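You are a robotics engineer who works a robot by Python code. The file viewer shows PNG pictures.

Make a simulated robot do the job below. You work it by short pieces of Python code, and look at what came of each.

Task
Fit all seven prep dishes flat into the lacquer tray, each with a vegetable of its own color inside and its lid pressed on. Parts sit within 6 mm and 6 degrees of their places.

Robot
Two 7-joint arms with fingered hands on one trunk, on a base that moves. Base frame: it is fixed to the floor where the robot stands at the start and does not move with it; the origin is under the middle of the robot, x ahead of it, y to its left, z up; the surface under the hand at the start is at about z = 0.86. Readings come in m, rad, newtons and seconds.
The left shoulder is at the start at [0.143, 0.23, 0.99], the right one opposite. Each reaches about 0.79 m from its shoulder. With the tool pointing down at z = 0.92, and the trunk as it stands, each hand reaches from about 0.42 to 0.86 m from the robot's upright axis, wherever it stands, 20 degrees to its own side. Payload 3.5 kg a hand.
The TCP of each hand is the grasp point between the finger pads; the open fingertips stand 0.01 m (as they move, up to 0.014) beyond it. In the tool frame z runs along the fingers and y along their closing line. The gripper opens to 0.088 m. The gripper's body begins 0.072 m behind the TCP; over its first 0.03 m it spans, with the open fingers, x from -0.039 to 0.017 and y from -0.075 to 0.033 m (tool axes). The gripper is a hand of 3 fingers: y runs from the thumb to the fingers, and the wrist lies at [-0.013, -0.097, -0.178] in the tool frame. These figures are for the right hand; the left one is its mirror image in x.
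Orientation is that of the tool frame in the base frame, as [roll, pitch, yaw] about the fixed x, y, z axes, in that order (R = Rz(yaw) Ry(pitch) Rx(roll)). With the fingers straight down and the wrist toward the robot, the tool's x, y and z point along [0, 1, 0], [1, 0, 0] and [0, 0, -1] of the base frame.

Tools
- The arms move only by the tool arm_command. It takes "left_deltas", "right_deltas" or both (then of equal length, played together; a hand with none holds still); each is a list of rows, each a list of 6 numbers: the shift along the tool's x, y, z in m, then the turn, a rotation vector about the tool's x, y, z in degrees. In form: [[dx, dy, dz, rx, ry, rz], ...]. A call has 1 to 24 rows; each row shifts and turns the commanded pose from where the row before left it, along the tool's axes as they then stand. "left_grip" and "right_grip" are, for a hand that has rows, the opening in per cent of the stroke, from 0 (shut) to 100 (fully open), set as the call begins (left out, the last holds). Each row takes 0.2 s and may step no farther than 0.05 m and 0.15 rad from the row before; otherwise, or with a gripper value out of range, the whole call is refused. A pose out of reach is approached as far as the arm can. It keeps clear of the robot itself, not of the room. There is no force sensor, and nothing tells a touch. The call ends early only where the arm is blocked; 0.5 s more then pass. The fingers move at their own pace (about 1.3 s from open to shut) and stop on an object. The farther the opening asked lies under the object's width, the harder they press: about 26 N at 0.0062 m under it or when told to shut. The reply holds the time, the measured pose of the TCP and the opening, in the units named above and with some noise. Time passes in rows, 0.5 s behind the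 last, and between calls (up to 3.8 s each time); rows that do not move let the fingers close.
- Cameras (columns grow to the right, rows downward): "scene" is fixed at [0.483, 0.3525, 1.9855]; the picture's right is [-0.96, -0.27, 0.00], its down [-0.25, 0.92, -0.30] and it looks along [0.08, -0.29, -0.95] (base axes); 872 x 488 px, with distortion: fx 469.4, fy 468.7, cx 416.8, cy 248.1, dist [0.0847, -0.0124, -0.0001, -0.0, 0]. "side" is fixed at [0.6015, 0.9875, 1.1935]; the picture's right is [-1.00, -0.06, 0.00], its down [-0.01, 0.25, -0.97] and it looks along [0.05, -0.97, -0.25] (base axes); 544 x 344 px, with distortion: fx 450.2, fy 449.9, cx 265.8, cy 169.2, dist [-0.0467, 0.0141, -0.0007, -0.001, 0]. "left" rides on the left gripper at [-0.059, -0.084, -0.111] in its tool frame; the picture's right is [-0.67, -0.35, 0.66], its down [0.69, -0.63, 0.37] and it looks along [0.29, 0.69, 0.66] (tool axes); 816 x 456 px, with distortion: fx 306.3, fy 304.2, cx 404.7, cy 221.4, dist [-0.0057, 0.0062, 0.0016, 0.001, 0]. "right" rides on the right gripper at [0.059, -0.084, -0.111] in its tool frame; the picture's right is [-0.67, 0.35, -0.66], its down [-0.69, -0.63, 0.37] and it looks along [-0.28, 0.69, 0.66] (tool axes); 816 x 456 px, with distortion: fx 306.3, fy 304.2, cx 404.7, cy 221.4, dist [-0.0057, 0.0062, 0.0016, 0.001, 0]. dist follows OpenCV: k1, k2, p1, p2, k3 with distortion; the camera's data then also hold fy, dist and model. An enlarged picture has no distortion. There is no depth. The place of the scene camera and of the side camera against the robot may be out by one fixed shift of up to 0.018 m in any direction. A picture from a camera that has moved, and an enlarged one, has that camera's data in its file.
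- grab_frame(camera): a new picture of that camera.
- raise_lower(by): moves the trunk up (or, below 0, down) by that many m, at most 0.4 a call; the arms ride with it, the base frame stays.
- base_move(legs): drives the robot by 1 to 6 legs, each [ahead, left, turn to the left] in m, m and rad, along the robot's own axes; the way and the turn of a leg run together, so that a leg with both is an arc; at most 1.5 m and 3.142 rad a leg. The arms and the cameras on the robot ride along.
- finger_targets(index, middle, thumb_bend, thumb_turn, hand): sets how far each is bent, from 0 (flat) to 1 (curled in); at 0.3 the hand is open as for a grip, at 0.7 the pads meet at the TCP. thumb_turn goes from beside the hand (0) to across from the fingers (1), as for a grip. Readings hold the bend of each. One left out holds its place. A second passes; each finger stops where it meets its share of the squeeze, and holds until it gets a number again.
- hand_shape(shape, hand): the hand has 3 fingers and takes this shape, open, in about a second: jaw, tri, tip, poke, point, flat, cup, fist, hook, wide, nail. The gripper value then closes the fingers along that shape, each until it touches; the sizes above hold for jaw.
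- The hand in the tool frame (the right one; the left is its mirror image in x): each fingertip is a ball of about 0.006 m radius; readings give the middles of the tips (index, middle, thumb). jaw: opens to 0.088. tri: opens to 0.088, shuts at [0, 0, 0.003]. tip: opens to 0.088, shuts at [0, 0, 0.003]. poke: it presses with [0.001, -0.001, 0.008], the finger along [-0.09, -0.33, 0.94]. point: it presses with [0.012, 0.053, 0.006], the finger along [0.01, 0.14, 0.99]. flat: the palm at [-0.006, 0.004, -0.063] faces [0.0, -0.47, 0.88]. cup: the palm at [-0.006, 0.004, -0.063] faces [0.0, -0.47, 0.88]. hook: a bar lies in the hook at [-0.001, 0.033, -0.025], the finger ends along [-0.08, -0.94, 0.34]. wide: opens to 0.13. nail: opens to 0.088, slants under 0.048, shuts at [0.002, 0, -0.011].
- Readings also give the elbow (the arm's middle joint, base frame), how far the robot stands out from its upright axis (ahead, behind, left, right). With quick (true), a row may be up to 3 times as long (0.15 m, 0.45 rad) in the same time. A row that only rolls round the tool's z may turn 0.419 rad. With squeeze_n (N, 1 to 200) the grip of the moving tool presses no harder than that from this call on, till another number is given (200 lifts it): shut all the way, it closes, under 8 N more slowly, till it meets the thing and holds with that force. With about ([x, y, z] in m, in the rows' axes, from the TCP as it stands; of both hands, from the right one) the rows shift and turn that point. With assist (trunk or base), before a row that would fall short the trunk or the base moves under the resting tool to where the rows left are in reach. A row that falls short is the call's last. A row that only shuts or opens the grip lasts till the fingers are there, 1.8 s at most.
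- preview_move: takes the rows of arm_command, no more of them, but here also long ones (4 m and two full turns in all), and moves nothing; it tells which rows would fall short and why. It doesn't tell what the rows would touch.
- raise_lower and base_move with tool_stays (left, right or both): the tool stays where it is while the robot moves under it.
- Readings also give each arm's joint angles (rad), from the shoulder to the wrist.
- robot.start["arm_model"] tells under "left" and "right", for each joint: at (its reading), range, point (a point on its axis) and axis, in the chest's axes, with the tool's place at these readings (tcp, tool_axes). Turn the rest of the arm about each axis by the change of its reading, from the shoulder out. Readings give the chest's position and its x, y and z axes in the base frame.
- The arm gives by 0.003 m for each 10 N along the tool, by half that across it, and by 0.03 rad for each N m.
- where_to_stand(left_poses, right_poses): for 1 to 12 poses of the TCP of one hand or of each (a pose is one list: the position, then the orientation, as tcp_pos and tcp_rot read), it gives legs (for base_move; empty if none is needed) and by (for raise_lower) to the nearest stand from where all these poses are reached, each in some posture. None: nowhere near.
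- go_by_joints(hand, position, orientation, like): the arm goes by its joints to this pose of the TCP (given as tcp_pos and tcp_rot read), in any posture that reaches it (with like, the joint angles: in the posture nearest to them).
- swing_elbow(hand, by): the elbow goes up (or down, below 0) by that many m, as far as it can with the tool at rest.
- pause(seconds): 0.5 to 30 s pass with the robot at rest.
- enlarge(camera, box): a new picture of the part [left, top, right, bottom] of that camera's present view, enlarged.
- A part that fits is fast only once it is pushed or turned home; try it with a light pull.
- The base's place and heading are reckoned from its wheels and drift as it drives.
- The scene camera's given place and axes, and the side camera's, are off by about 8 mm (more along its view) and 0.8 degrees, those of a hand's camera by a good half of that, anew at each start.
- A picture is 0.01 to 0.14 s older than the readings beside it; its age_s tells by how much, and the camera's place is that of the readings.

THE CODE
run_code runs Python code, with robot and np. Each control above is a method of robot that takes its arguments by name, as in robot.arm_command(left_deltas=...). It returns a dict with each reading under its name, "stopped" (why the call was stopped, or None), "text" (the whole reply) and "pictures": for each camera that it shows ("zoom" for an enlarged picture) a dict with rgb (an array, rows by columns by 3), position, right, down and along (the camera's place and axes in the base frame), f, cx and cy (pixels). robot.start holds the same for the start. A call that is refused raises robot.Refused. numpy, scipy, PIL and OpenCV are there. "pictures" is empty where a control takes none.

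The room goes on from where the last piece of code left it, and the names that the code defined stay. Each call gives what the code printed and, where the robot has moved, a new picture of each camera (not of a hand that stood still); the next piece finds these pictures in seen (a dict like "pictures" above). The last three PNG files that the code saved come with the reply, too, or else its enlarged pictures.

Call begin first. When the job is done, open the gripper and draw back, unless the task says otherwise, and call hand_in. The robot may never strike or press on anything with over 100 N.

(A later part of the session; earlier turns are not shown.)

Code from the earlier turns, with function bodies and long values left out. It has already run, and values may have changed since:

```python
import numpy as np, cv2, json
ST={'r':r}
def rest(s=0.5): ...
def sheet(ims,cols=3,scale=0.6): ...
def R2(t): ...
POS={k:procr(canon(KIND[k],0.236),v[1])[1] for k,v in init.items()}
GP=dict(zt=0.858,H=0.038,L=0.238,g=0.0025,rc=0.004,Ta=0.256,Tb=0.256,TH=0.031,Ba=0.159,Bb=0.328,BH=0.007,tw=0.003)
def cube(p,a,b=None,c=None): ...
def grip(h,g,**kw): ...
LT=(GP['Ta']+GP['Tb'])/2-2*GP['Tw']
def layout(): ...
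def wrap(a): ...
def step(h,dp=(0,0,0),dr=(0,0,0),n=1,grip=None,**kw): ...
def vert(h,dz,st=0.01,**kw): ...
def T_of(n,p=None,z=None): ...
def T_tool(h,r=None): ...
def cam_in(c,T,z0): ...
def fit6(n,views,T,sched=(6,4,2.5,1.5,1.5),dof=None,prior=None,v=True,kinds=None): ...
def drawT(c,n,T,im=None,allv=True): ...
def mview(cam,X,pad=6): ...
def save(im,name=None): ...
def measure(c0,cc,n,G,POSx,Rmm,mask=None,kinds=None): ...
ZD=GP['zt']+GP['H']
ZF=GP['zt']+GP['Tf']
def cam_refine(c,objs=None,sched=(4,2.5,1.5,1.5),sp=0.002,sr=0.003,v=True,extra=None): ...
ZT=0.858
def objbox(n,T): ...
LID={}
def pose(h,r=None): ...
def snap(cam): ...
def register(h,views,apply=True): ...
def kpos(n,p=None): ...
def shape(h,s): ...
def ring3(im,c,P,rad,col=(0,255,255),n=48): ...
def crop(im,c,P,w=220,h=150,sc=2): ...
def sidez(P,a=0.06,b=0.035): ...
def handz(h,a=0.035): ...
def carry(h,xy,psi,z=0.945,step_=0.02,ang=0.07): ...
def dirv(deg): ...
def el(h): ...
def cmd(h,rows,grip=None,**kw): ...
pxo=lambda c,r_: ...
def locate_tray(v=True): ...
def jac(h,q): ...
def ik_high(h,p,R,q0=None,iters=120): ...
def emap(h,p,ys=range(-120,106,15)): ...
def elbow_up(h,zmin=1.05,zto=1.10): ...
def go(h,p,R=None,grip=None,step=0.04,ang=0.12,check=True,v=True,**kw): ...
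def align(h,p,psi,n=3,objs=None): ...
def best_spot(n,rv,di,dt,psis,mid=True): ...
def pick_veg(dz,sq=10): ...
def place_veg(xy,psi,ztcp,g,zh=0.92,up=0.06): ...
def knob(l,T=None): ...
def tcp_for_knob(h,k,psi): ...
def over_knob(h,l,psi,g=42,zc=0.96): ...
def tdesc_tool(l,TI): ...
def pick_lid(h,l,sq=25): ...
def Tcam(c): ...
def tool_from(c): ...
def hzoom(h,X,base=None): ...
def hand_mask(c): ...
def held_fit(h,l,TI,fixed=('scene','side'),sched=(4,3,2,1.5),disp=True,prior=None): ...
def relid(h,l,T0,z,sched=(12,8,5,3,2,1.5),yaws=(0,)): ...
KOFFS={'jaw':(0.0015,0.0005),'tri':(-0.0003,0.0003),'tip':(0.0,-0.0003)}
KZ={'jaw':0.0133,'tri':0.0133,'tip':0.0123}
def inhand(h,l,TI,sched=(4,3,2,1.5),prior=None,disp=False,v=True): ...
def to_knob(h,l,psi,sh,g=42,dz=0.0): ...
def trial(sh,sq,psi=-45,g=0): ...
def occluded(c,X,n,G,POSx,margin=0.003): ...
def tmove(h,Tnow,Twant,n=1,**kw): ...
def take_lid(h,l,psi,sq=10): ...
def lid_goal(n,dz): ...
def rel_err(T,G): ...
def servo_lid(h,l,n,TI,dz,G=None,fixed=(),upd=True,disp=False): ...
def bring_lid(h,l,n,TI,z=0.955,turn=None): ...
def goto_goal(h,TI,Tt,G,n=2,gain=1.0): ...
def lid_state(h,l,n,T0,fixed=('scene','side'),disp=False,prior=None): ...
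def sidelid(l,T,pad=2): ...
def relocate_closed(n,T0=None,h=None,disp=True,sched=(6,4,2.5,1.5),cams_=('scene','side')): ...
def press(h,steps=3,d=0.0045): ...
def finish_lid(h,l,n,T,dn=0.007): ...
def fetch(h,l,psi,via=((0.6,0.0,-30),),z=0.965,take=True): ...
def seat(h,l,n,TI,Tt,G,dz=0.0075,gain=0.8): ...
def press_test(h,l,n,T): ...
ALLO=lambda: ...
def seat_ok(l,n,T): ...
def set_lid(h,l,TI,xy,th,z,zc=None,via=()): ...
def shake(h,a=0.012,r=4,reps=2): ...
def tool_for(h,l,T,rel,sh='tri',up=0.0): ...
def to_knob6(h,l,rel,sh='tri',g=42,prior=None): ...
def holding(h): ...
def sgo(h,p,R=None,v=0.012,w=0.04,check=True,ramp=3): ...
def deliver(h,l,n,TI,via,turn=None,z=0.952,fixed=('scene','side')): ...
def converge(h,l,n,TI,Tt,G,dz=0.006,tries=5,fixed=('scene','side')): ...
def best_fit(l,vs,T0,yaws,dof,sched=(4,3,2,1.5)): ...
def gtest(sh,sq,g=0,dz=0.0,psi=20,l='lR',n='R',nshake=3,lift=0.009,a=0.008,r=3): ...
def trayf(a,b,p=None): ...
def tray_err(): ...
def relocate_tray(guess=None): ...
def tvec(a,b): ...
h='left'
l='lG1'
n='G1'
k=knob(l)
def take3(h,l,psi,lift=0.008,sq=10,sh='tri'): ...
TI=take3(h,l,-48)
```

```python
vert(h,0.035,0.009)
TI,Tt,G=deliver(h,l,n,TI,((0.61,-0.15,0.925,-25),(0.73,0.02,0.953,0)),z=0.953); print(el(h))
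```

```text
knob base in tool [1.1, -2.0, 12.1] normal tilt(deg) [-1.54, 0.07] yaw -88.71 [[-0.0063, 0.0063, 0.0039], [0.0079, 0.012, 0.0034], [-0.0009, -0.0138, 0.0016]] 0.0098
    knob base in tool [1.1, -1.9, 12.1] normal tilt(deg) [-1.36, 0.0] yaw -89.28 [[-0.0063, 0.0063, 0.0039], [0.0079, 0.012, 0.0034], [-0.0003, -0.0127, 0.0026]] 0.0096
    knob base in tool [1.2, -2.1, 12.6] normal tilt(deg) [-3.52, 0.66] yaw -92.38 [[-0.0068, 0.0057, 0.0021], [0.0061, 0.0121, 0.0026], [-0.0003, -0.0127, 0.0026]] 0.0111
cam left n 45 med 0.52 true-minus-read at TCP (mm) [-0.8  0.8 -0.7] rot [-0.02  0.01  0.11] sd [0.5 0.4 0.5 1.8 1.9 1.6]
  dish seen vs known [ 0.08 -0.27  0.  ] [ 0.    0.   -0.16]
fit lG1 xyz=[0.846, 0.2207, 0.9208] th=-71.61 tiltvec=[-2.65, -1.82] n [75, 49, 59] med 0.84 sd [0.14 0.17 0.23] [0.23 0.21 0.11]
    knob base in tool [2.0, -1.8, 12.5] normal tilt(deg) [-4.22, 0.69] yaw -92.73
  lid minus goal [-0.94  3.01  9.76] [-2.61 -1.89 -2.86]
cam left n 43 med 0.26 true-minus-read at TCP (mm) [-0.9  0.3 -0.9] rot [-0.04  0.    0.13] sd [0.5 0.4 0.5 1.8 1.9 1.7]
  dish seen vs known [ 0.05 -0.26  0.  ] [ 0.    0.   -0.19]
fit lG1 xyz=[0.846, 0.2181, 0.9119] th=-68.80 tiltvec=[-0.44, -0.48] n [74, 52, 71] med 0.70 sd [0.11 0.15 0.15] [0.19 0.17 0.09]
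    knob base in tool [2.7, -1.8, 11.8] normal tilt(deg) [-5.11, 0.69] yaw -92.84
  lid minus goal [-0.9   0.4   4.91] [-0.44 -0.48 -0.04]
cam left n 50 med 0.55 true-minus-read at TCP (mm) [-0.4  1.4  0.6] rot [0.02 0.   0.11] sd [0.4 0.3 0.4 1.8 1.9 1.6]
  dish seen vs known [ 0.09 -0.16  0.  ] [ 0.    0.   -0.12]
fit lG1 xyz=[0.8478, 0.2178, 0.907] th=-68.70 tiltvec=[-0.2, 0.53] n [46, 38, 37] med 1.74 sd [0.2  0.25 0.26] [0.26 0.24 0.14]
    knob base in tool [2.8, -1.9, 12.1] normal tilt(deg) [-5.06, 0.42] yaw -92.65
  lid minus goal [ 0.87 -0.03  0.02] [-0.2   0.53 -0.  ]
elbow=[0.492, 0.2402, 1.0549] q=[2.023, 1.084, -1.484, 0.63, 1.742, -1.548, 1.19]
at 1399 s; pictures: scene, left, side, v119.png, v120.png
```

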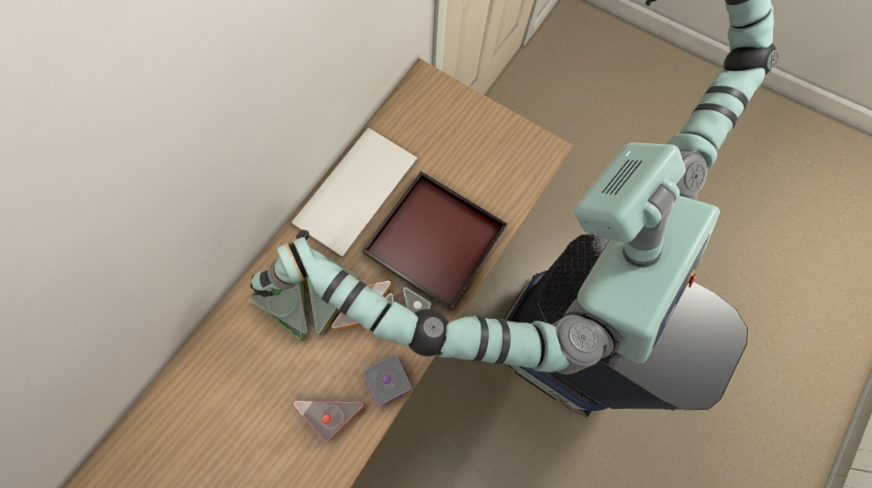

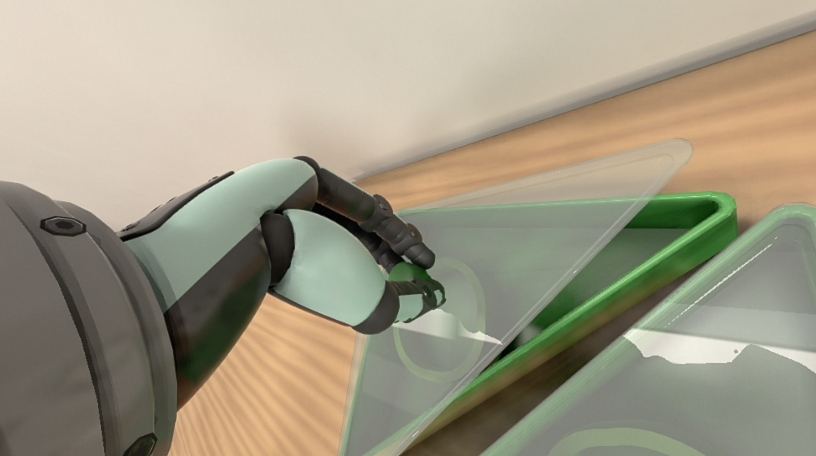

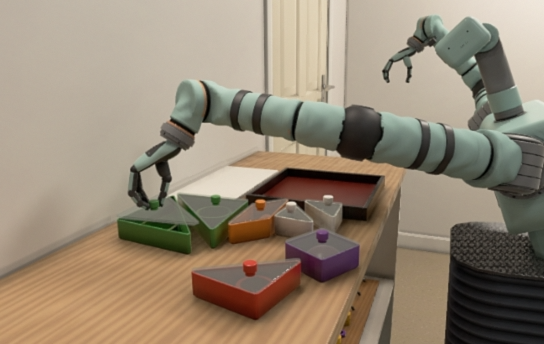

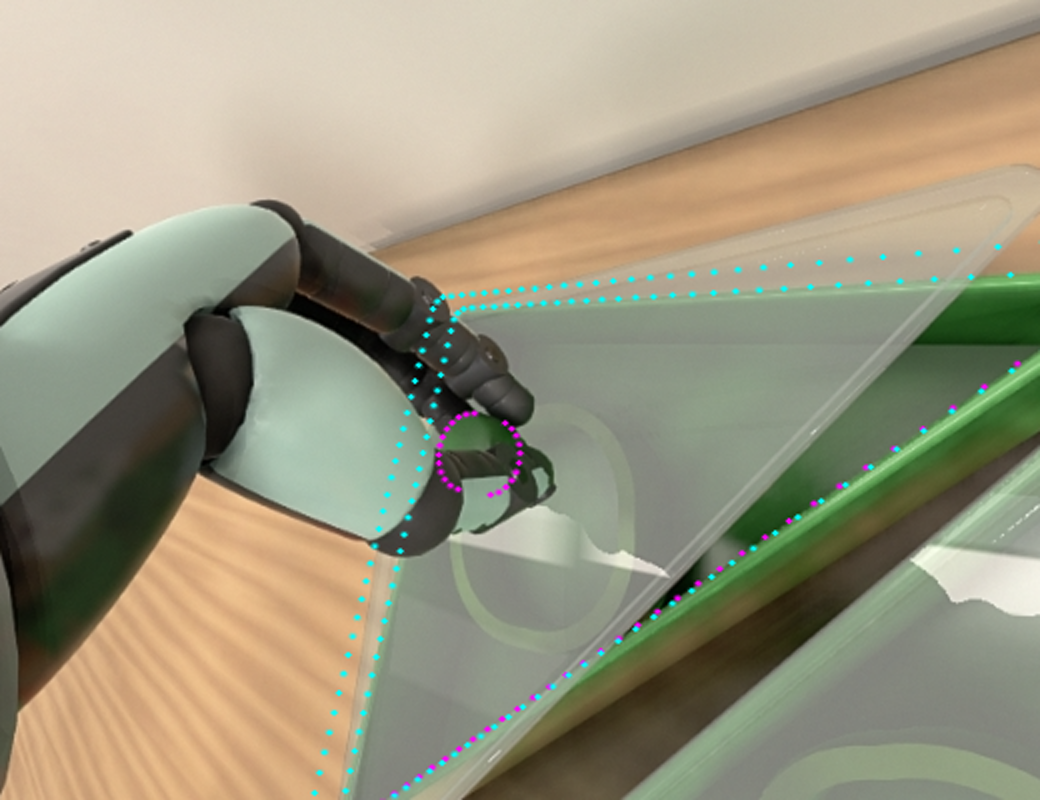

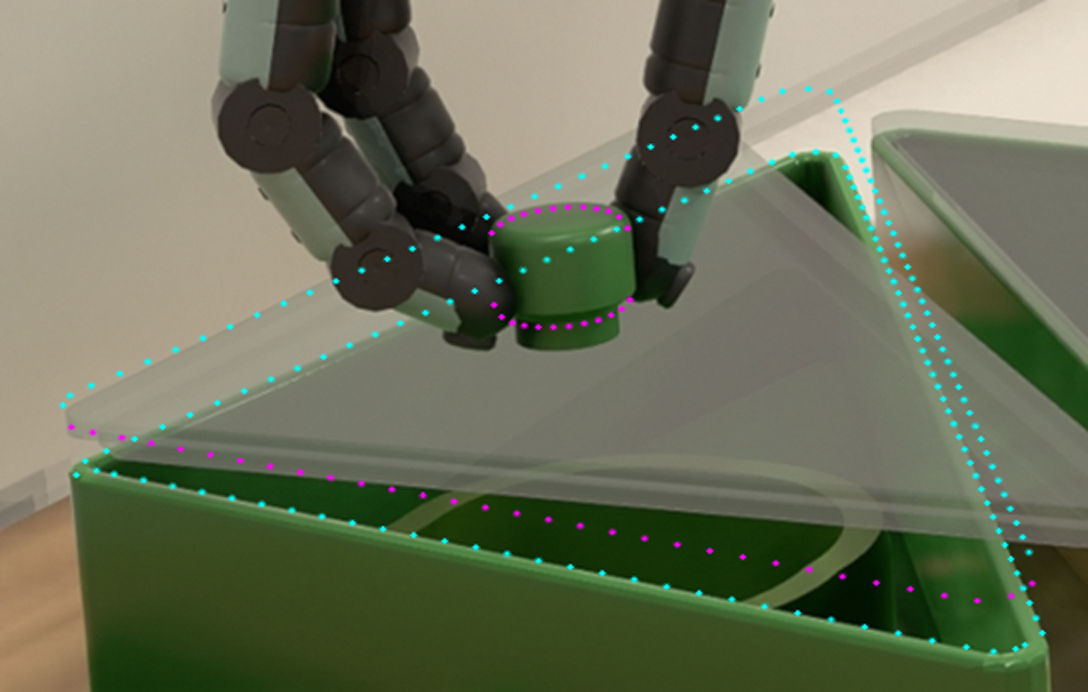

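```python
c=mview(h,None); c['mask']=hand_mask(c); c=cam_refine(c,objs=ALLO(),sp=0.0012,sr=0.002); Tt=tool_from(c)
T0=Tt@TI; vs=[c,mview('scene',objbox(l,T0),8),mview('side',objbox(l,T0),12)]
T=best_fit(l,vs,T0,(5,8,11,14),None,sched=(6,4,3,2,1.5)); TI=np.linalg.inv(Tt)@T; print(tdesc_tool(l,TI),ST['r']['left_fingertips'])
save(sheet([drawT(v,l,T,allv=False) for v in vs],2,1)); print(rel_err(T,lid_goal(n,0)))
```

```text
cam left n 50 med 0.55 true-minus-read at TCP (mm) [-0.4  1.4  0.6] rot [0.02 0.   0.11] sd [0.4 0.3 0.4 1.8 1.9 1.6]
5 156 xyz=[0.8481, 0.2162, 0.9077] th=-59.20 tiltvec=[1.8, 0.38]
8 156 xyz=[0.8481, 0.2162, 0.9077] th=-59.18 tiltvec=[1.82, 0.39]
11 161 xyz=[0.8481, 0.2162, 0.9077] th=-59.15 tiltvec=[1.85, 0.41]
14 162 xyz=[0.848, 0.2162, 0.9077] th=-59.14 tiltvec=[1.86, 0.42]
knob base in tool [2.9, -2.3, 11.2] normal tilt(deg) [-3.23, 1.36] yaw -83.04 [[-0.0073, 0.0055, 0.0026], [0.0079, 0.0114, 0.0021], [-0.002, -0.0115, 0.002]]
(array([ 1.22557692, -1.78806326,  7.71566701]), array([1.89210467, 0.2646914 , 9.42117776]))
at 1399 s; pictures: v121.png
```

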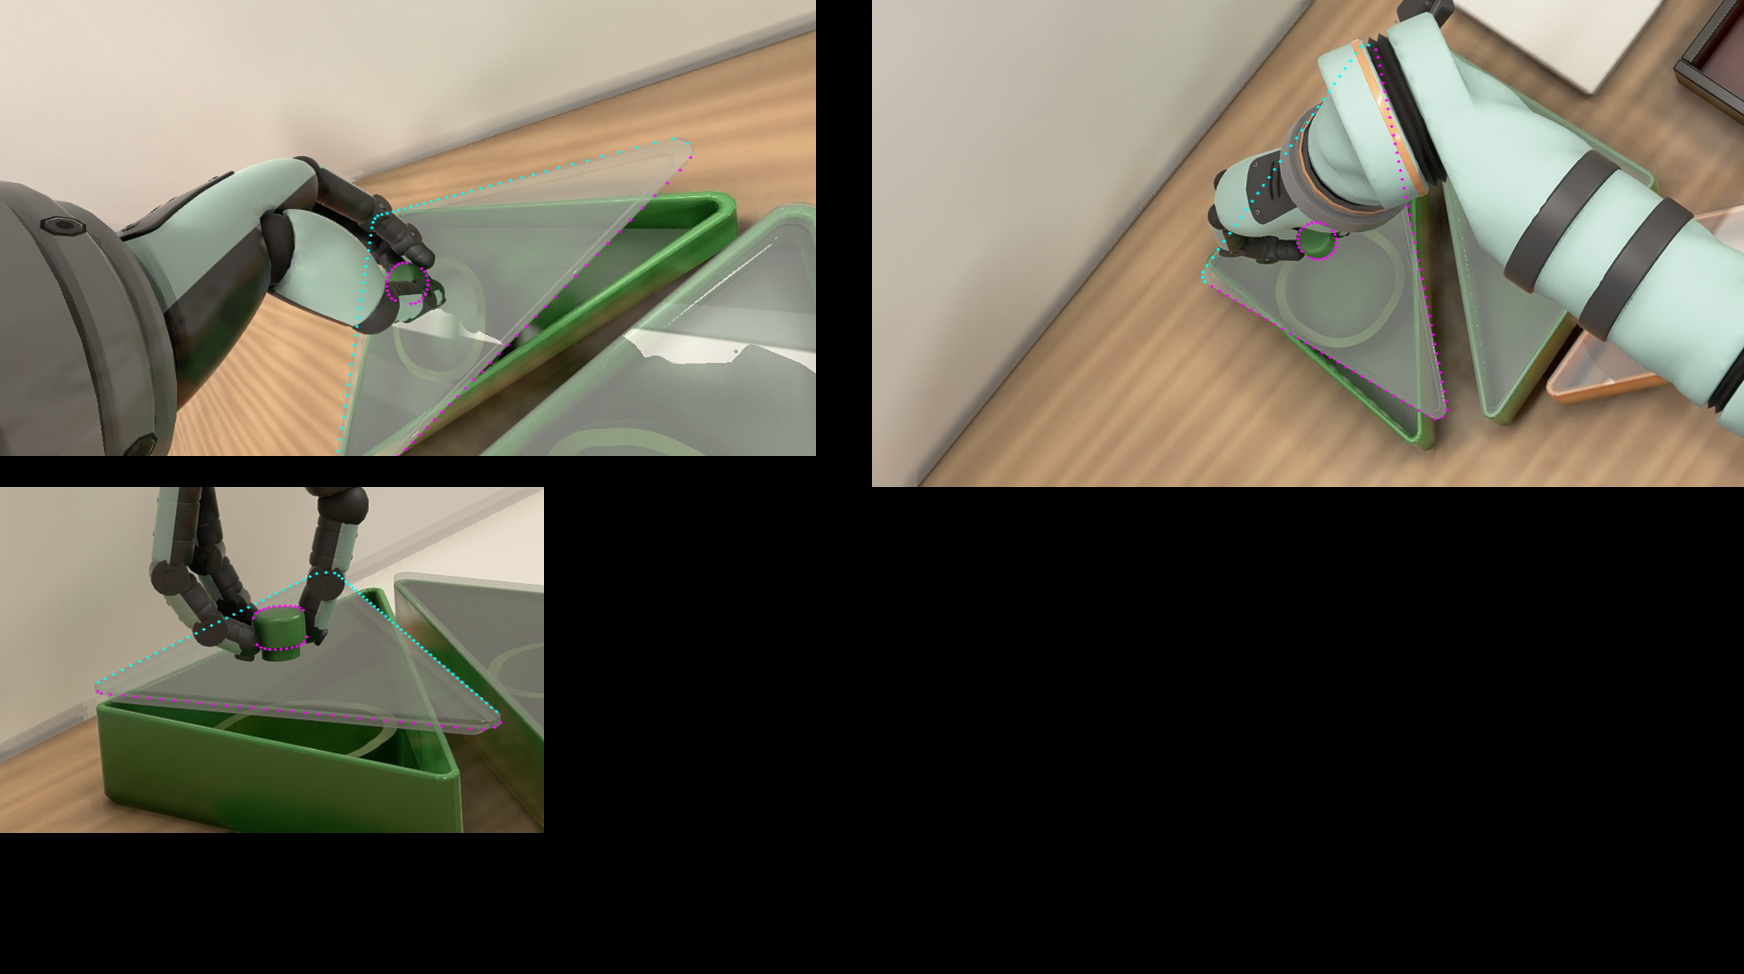

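```python
G=lid_goal(n,0.006); goto_goal(h,TI,Tt,G,n=5); step(h,(0,0,-0.003),n=2); grip(h,42); vert(h,0.024,0.008); rest()
c=mview(h,None); c['mask']=hand_mask(c); c=cam_refine(c,objs=[o for o in ALLO()],sp=0.0012,sr=0.002)
T0=lid_goal(n,0.004); vs=[c,mview('scene',objbox(l,T0),8),mview('side',objbox(l,T0),8)]
T=best_fit(l,vs,T0,(-8,-4,0,4,8),None); save(sheet([drawT(v,l,T,allv=False) for v in vs],2,1)); print(rel_err(T,lid_goal(n,0)))
```

```text
cam left n 48 med 0.76 true-minus-read at TCP (mm) [-0.9  1.3 -0.7] rot [0.02 0.02 0.06] sd [0.5 0.4 0.4 1.8 1.9 1.7]
-8 168 xyz=[0.8457, 0.2205, 0.904] th=-72.38 tiltvec=[-0.91, 0.15]
-4 168 xyz=[0.8457, 0.2205, 0.904] th=-72.36 tiltvec=[-0.88, 0.14]
0 167 xyz=[0.8457, 0.2205, 0.904] th=-72.35 tiltvec=[-0.89, 0.13]
4 104 xyz=[0.8465, 0.2187, 0.9035] th=-68.77 tiltvec=[-3.09, -1.06]
8 74 xyz=[0.8469, 0.2183, 0.9033] th=-65.35 tiltvec=[-2.55, -1.74]
(array([-1.15177347,  2.57151798,  3.92550046]), array([-0.91605137,  0.12014246, -3.81911001]))
at 1405 s; pictures: scene, left, side, v122.png
```

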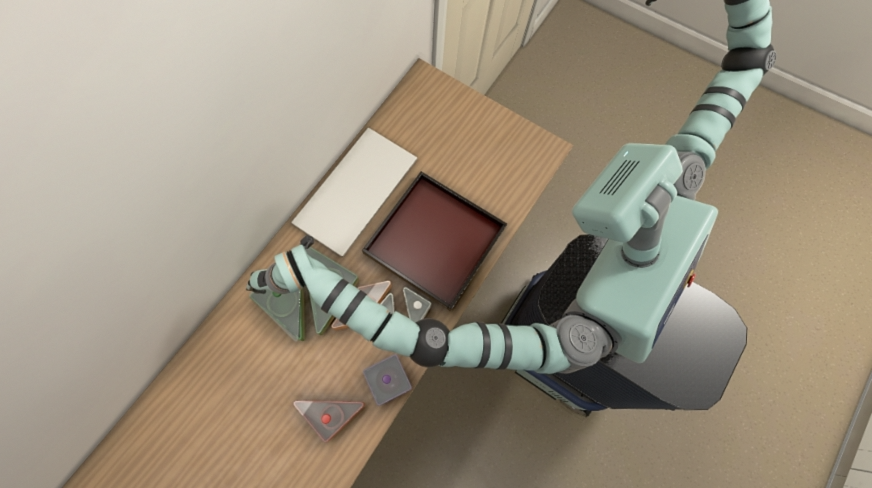

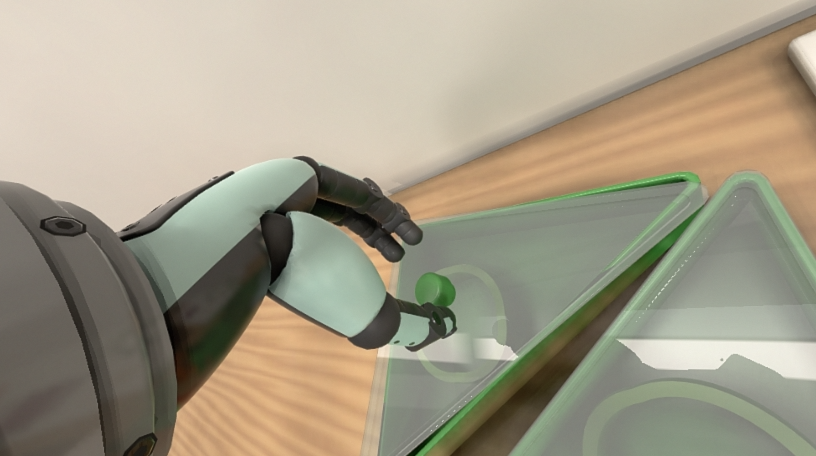

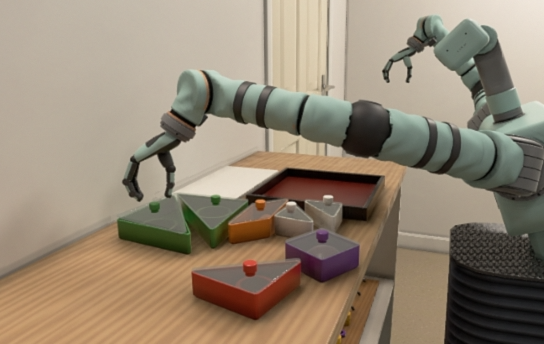

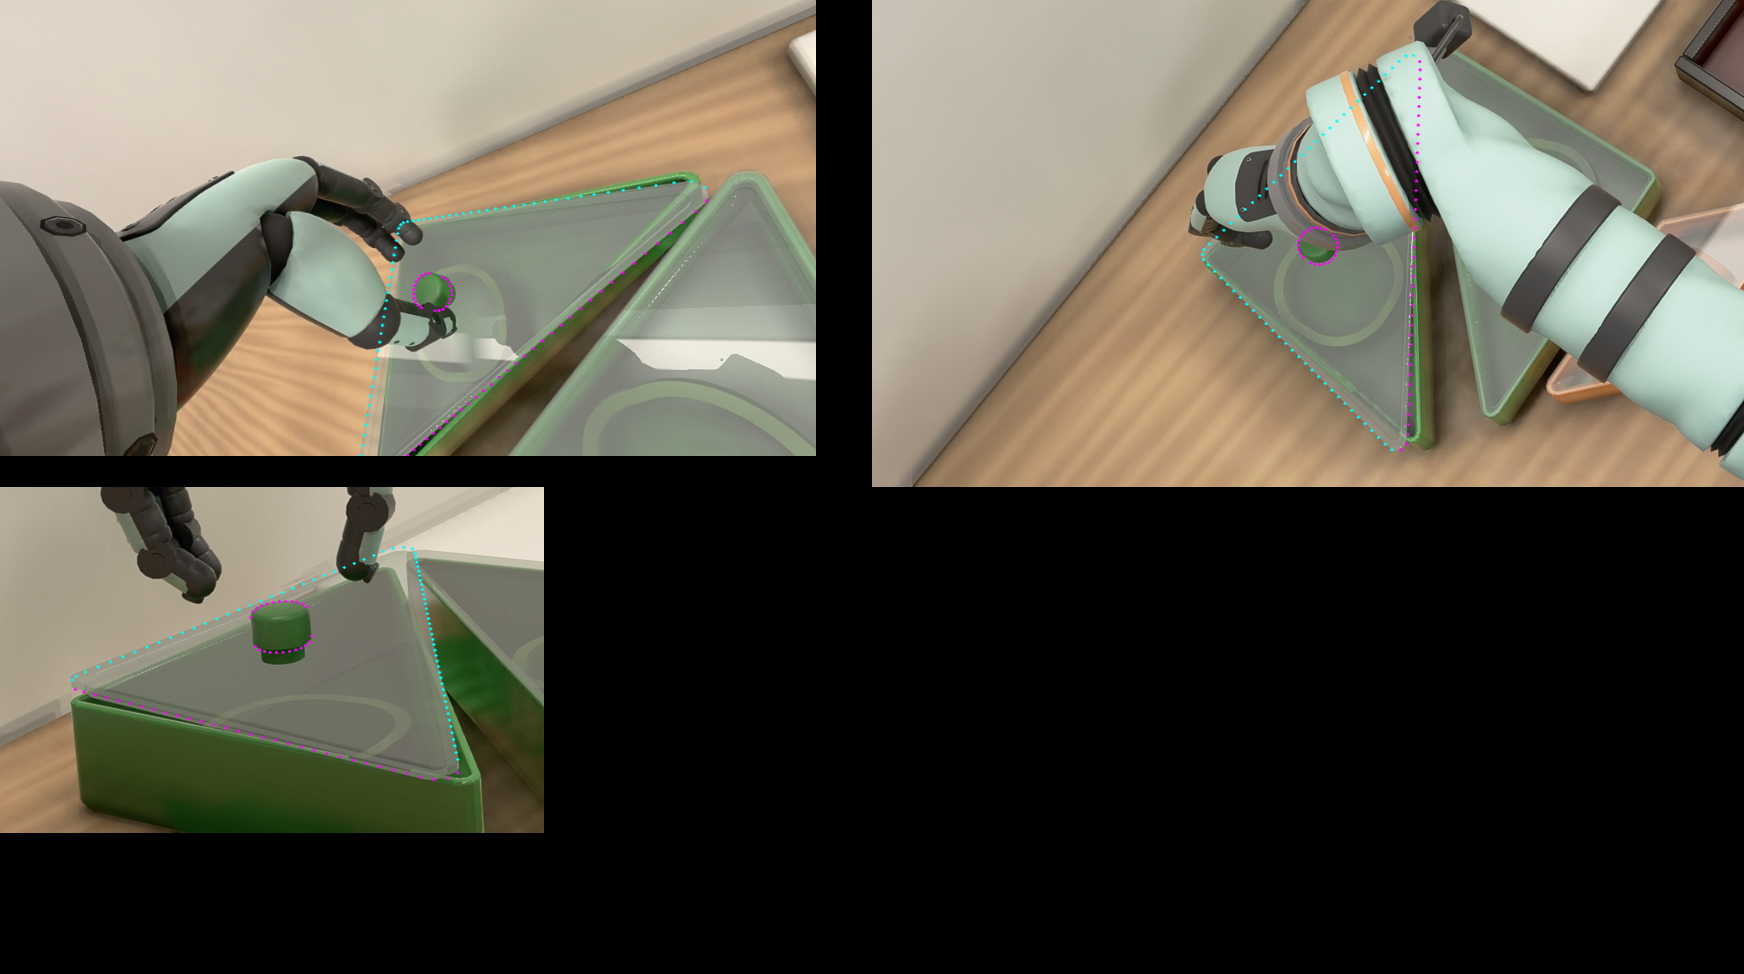

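```python
LID[l]=T
def yawed(l,T,y):
    T=T.copy(); k=knob(l,T); Rz=np.eye(3); Rz[:2,:2]=R2(np.radians(y)); T[:3,:3]=Rz@T[:3,:3]; T[:3,3]=k+Rz@(T[:3,3]-k); return T
def qual(l,vs,T,tol=0.5):
    q=0
    for c in vs:
        ms=measure(c,cam_in(c,T,GP['lz']),l,GP,{l:np.zeros(3)},1.5,c['mask']); q+=sum((np.abs(m['off']*m['mm'])<tol).sum() for m in ms)
    return q
_inhand=globals().get('_inhand',inhand)
def inhand(h,l,TI,sched=(4,3,2,1.5),prior=None,disp=False,v=True,yaws=(0,-4,4,-8,8)):
    c=mview(h,None); c['mask']=hand_mask(c); Tt=tool_from(c); out=[]
    for y in (yaws if prior is None else (0,)):
        T=fit6(l,[c],yawed(l,Tt@TI,y),sched=sched,prior=prior or [0.0012]*3+[0.04,0.04,0.06],v=False); out.append((qual(l,[c],T)+(4 if y==0 else 0),y,T))
    q,y,T=max(out,key=lambda a:a[0]); TI=np.linalg.inv(Tt)@T
    if v: print('   ',tdesc_tool(l,TI),'q',q,y,(np.array(ST['r'][h+'_fingertips'])[:,:2]*1000).round(1).tolist(),ST['r'][h+'_gripper_width'])
    if disp: save(crop(drawT(c,l,T,allv=False),c,T[:3,3],300,220,1.5))
    return TI
vert(h,0.014); shape(h,'tip')
TI=to_knob(h,l,18,'tip'); grip(h,0,squeeze_n=10); rest(); TI=inhand(h,l,TI)
vert(h,0.004,0.002); rest(); TI=inhand(h,l,TI)
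TI,Tt,G=servo_lid(h,l,n,TI,0.006,fixed=('scene','side'))
TI,Tt,G,okk=converge(h,l,n,TI,Tt,G)
if okk: T=seat(h,l,n,TI,Tt,G,dz=0.0065)
```

```text
last correction [ 0.1 -0.2  0.1]
    knob base in tool [-0.1, -1.0, 12.4] normal tilt(deg) [-0.43, -0.66] yaw -90.70 q 93 0 [[0.0, 24.0], [7.0, -2.9], [-0.5, -25.2]] 0.0365
    knob base in tool [0.1, -2.4, 12.4] normal tilt(deg) [0.53, -1.01] yaw -90.55 q 83 0 [[-0.5, 11.7], [8.3, -3.0], [-0.1, -12.8]] 0.0125
    knob base in tool [-0.0, -2.3, 12.6] normal tilt(deg) [-0.14, -0.26] yaw -90.35 q 82 0 [[-0.5, 11.7], [8.4, -2.8], [-0.1, -12.8]] 0.0124
cam left n 53 med 0.55 true-minus-read at TCP (mm) [ 0.4  1.2 -0.1] rot [ 0.02 -0.01  0.03] sd [0.9 0.4 0.9 1.8 1.9 1.6]
  dish seen vs known [ 0.01 -0.06  0.  ] [ 0.    0.   -0.03]
fit lG1 xyz=[0.8452, 0.2212, 0.9076] th=-72.47 tiltvec=[-0.9, -0.35] n [80, 46, 78] med 0.40 sd [0.1  0.14 0.14] [0.17 0.17 0.08]
    knob base in tool [0.6, -2.1, 12.6] normal tilt(deg) [-0.75, -0.1] yaw -90.63
  lid minus goal [-1.61  3.3   1.56] [-0.89 -0.38 -3.86]
    knob base in tool [0.0, -1.7, 16.0] normal tilt(deg) [-6.17, -1.7] yaw -92.83 q 81 8 [[-0.5, 11.7], [8.4, -2.8], [-0.1, -12.8]] 0.0124
cam left n 34 med 0.67 true-minus-read at TCP (mm) [0.6 0.6 0.2] rot [-0.02 -0.03  0.11] sd [1.  0.8 1.  1.9 2.  1.8]
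  dish seen vs known [-0.1  -0.04  0.  ] [ 0.    0.   -0.34]
fit lG1 xyz=[0.8478, 0.2181, 0.903] th=-70.83 tiltvec=[-5.5, -0.75] n [80, 36, 45] med 0.67 sd [0.16 0.2  0.21] [0.23 0.22 0.15]
    knob base in tool [0.2, -1.7, 16.0] normal tilt(deg) [-6.17, -1.44] yaw -92.69
  lid minus goal [ 1.04  0.21 -3.03] [-5.5  -0.84 -1.97]
    knob base in tool [-0.2, -2.0, 13.0] normal tilt(deg) [-1.98, -0.55] yaw -90.84 q 80 0 [[-0.5, 11.7], [8.4, -2.8], [-0.1, -12.8]] 0.0124
cam left n 36 med 0.23 true-minus-read at TCP (mm) [-0.2  0.3 -0.1] rot [-0.02 -0.01  0.07] sd [1.  0.8 1.  1.8 2.  1.7]
  dish seen vs known [-0.02 -0.02  0.  ] [ 0.    0.   -0.12]
fit lG1 xyz=[0.8465, 0.2168, 0.9101] th=-67.26 tiltvec=[3.73, 1.31] n [81, 52, 47] med 0.57 sd [0.12 0.15 0.15] [0.17 0.17 0.09]
    knob base in tool [0.4, -1.9, 13.1] normal tilt(deg) [-2.29, -0.7] yaw -90.88
  lid minus goal [-0.26 -1.15  4.03] [3.75 1.27 1.42]
    knob base in tool [0.2, -2.3, 12.6] normal tilt(deg) [-0.98, -0.79] yaw -90.88 q 83 0 [[-0.5, 11.7], [8.4, -2.8], [-0.1, -12.8]] 0.0124
cam left n 35 med 1.53 true-minus-read at TCP (mm) [-0.3 -0.4 -0.1] rot [ 0.02  0.02 -0.08] sd [1.  0.8 1.  1.9 2.  1.8]
  dish seen vs known [0.19 0.08 0.  ] [0.   0.   0.28]
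fit lG1 xyz=[0.8463, 0.2182, 0.9062] th=-68.41 tiltvec=[1.0, 0.48] n [78, 49, 70] med 1.12 sd [0.13 0.17 0.17] [0.19 0.17 0.1 ]
    knob base in tool [1.2, -2.6, 12.4] normal tilt(deg) [-1.42, -1.04] yaw -90.72
  lid minus goal [-0.68  0.15  0.14] [ 1.    0.48 -0.12]
  lid vs seated [0.05 0.04 0.09] [-0.59  0.05  0.07] corner gaps [-0.8  1.3 -0.2] tool z 0.9127 [[-0.0005, 0.0117, 0.0022], [0.0084, -0.0028, -0.048], [-0.0001, -0.0128, 0.0021]]
at 1425 s; pictures: scene, left, side, v123.png
```

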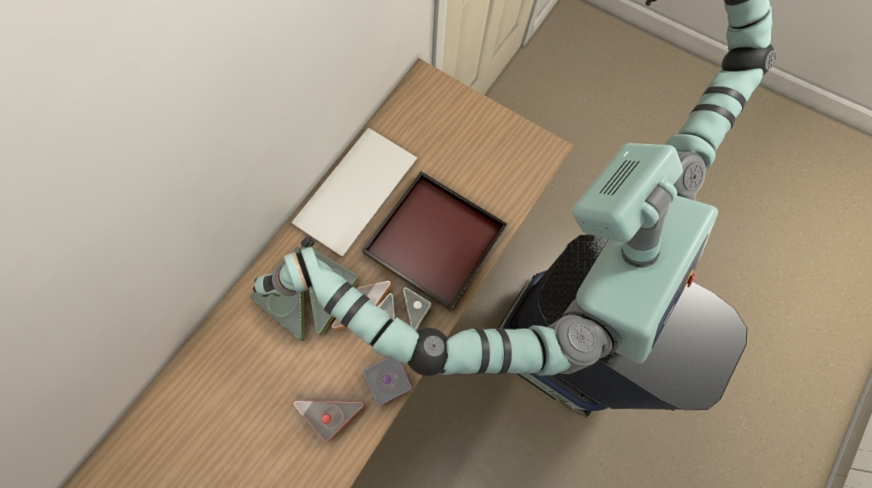

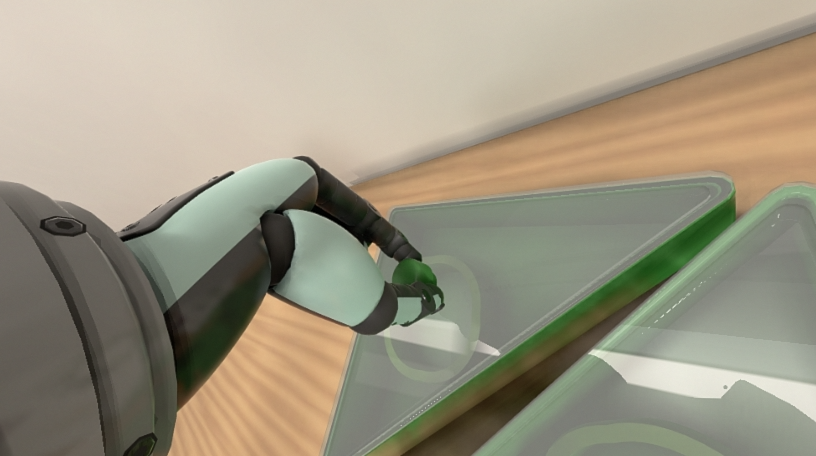

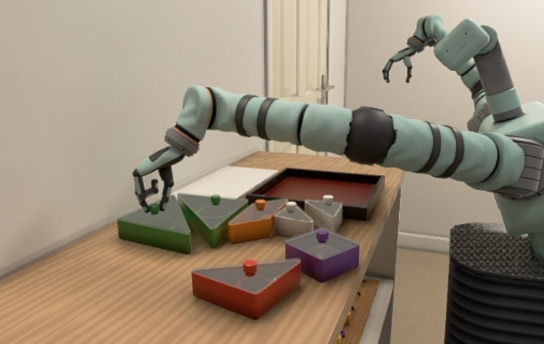

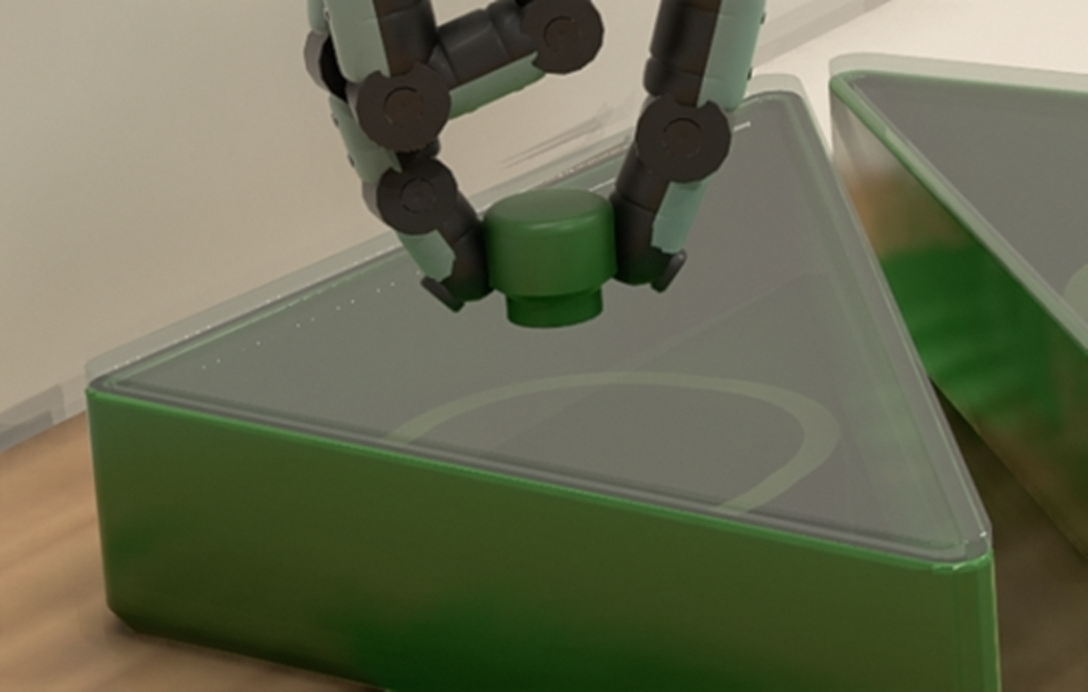

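```python
T2=press_test(h,l,n,T); TI=inhand(h,l,np.linalg.inv(T_tool(h))@T2,yaws=(0,))
```

```text
press 0 z moved 0.1 of 4.5 None [[0.0006, 0.012, 0.0034], [0.0084, -0.0028, -0.048], [-0.0001, -0.0128, 0.0021]] 0.0127
  press 1 z moved 0.5 of 9.0 None [[0.0002, 0.0131, 0.0035], [0.0073, -0.0017, -0.0499], [0.0004, -0.0118, 0.0024]] 0.0142
  press 2 z moved 0.9 of 13.5 None [[0.0006, 0.0139, 0.0033], [0.0073, -0.0017, -0.0499], [0.0004, -0.0118, 0.0024]] 0.0155
  held: z moved 0.8
  back: -0.9
  lid vs seated [-0.46  1.6   0.16] [-0.55  0.09  0.47] corner gaps [-0.6  1.3 -0.2] tool z 0.9118 [[-0.001, 0.0124, 0.0021], [0.0073, -0.0017, -0.0499], [0.0007, -0.0134, 0.0022]]
  lid vs seated [0.66 1.48 5.62] [-2.49 -1.77 -0.07] corner gaps [-0.6 10.9  6.6] tool z 0.9183 [[0.0006, 0.0135, 0.0029], [0.0073, -0.0017, -0.0499], [0.0007, -0.0134, 0.0022]]
    knob base in tool [1.3, -1.9, 12.2] normal tilt(deg) [-4.87, -0.68] yaw -91.58 q 79 0 [[0.6, 13.5], [7.3, -1.7], [0.7, -13.4]] 0.0125
at 1433 s; pictures: scene, left, side, v124.png
```

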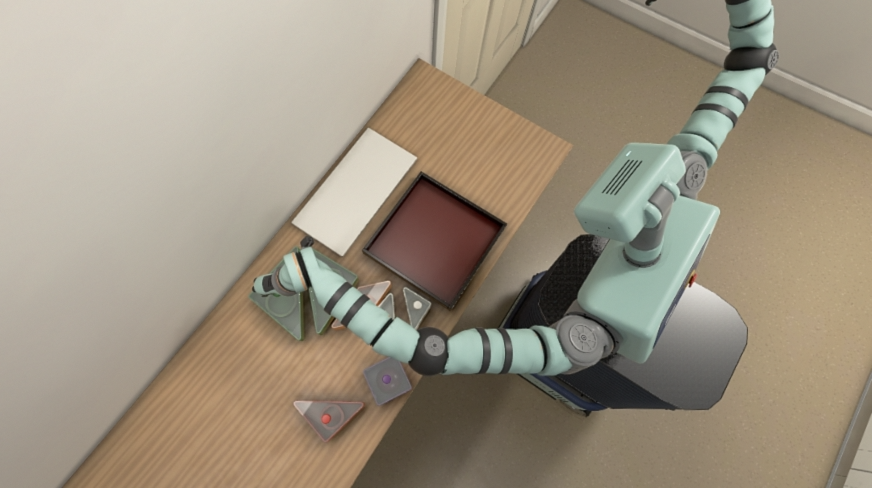

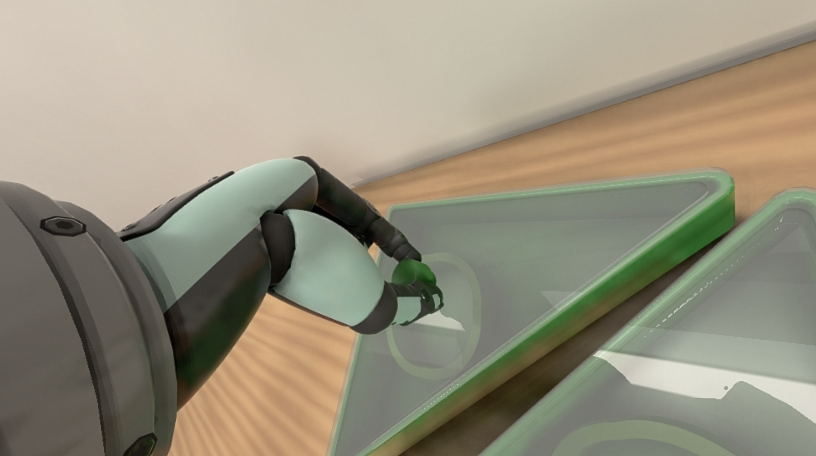

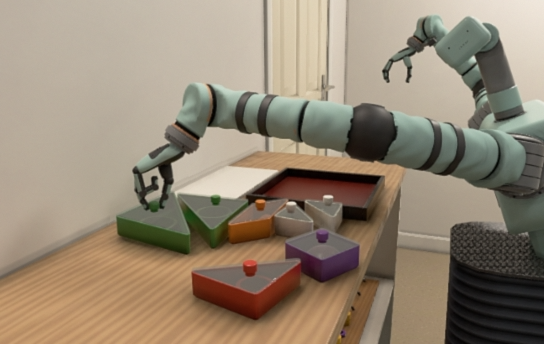

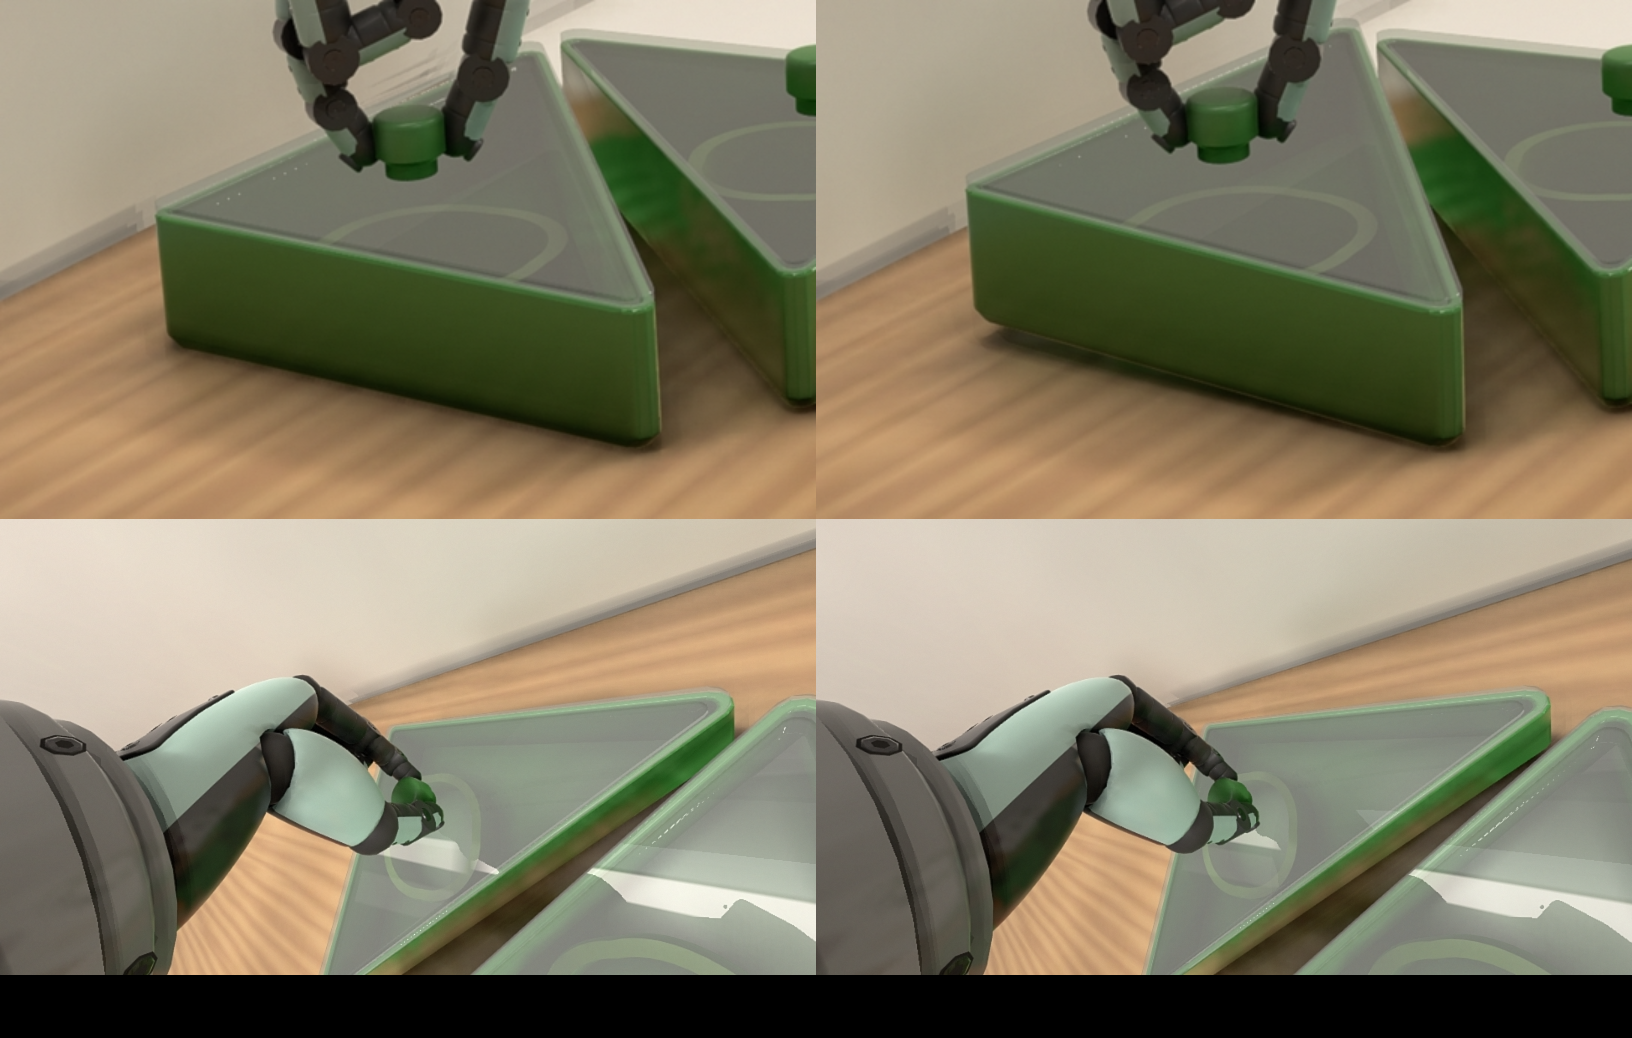

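```python
T=finish_lid(h,l,n,T2)
vert(h,0.05,0.012); go(h,[0.72,0.42,1.0],20,step=0.03,ang=0.08)
for k_ in ['G2','O','W1','W2','P']: relocate_closed(k_,None,None,disp=False)
locate_tray(); TG=layout(); print(LT, GP['Ta']-2*GP['Tw'])
for k_ in TG:
    kk=kpos(k_,TG[k_]); d=np.degrees(wrap(TG[k_][2]-POS[k_][2])); print(k_,np.round(TG[k_][:2],4),round(np.degrees(TG[k_][2]),1),'turn',round(d,1),'axis now',round(np.degrees(wrap(POS[k_][2]+np.pi/2)),1),'|',emap(h,[*kk,0.92],range(-120,91,15)))
c=mview('scene',cube(np.array([0.65,0.12,0.89]),0.26,0.33,0.01)); im=c['rgb'].copy()
for k_ in TG: im=drawT(c,'l'+k_,T_of(k_,TG[k_],ZD+GP['lt']+ZF-ZT),im,allv=False); im=drawT(c,'l'+k_,LID['l'+k_],im,allv=False)
save(cv2.resize(im,None,fx=2,fy=2,interpolation=cv2.INTER_CUBIC))
```

```text
fit lG1 xyz=[0.8472, 0.2192, 0.9] th=-68.89 tiltvec=[0.0, 0.0] n [101, 50, 96] med 0.78 sd [0.12 0.14 0.  ] [0.   0.   0.09]
t=1441.9 left p=[0.7173, 0.4206, 0.9983] yaw=20.21 zt=[-0.002, -0.005, -1.0] w=0.0358 stop=None err [-2.7, 0.6, -1.7] [-0.29, 0.11, 0.21] elbow z 1.0761
fit lG2 xyz=[0.7616, 0.1709, 0.9] th=118.72 tiltvec=[0.0, 0.0] n [128, 75] med 0.97 sd [0.11 0.14 0.  ] [0.   0.   0.09]
fit lO xyz=[0.6648, 0.1945, 0.9] th=-107.60 tiltvec=[0.0, 0.0] n [102, 94] med 0.36 sd [0.1  0.12 0.  ] [0.   0.   0.12]
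fit lW1 xyz=[0.6032, 0.2046, 0.9] th=-69.69 tiltvec=[0.0, 0.0] n [61, 69] med 0.62 sd [0.11 0.18 0.  ] [0.   0.   0.26]
fit lW2 xyz=[0.5424, 0.1678, 0.9] th=118.21 tiltvec=[0.0, 0.0] n [56, 55] med 0.39 sd [0.13 0.16 0.  ] [0.   0.   0.26]
fit lP xyz=[0.5594, 0.339, 0.9] th=41.73 tiltvec=[0.0, 0.0] n [73, 91] med 0.60 sd [0.11 0.12 0.  ] [0.   0.   0.29]
fit T xyz=[0.543, -0.0133, 0.888] th=-18.53 tiltvec=[0.0, 0.0] n [227, 238, 66, 95, 58, 35] med 0.32 sd [0.05 0.05 0.  ] [0.   0.   0.03]
0.24174961948529844 0.24164783093973796
G2 [ 0.6194 -0.039 ] 71.5 turn -47.2 axis now -151.3 | -120:1.03 -105:1.08 -90:1.12 -75:1.12 -60:1.12 -45:1.12 -30:1.12 -15:1.12 0:1.12 15:1.12 30:1.13 45:1.16 60:1.19
G1 [ 0.5174 -0.0897] -18.5 turn 50.4 axis now 21.1 | -120:1.09 -105:1.12 -90:1.12 -75:1.12 -60:1.12 -45:1.12 -30:1.12 -15:1.12 0:1.13 15:1.14 30:1.19 45:1.22
R [0.4922 0.0887] 26.5 turn 12.3 axis now 104.2 | -105:1.09 -90:1.07 -75:1.07 -60:1.08 -45:1.12 -30:1.12 -15:1.13 30:1.17
W2 [0.6323 0.063 ] 161.5 turn 43.3 axis now -151.8 | -105:1.04 -90:1.10 -75:1.12 -60:1.12 -45:1.12 -30:1.12 -15:1.12 0:1.12 15:1.12 30:1.12 45:1.13 60:1.18
P [0.5622 0.044 ] 116.5 turn 74.7 axis now 131.7 | -120:0.99 -105:1.09 -90:1.12 -75:1.12 -60:1.12 -45:1.12 -30:1.12 -15:1.12 0:1.12 15:1.12 30:1.13 45:1.19
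W1 [ 5.048e-01 -5.000e-04] -108.5 turn -38.8 axis now 20.3 | -120:1.07 -105:1.12 -90:1.12 -75:1.12 -60:1.12 -45:1.12 -30:1.12 -15:1.12 0:1.12 15:1.13 30:1.20
O [ 0.4475 -0.0132] -108.5 turn -0.9 axis now -17.6 | -120:1.11 -105:1.12 -90:1.12 -75:1.12 -60:1.07 0:1.09 15:1.19
at 1442 s; pictures: scene, left, side, v125.png, v126.png
```

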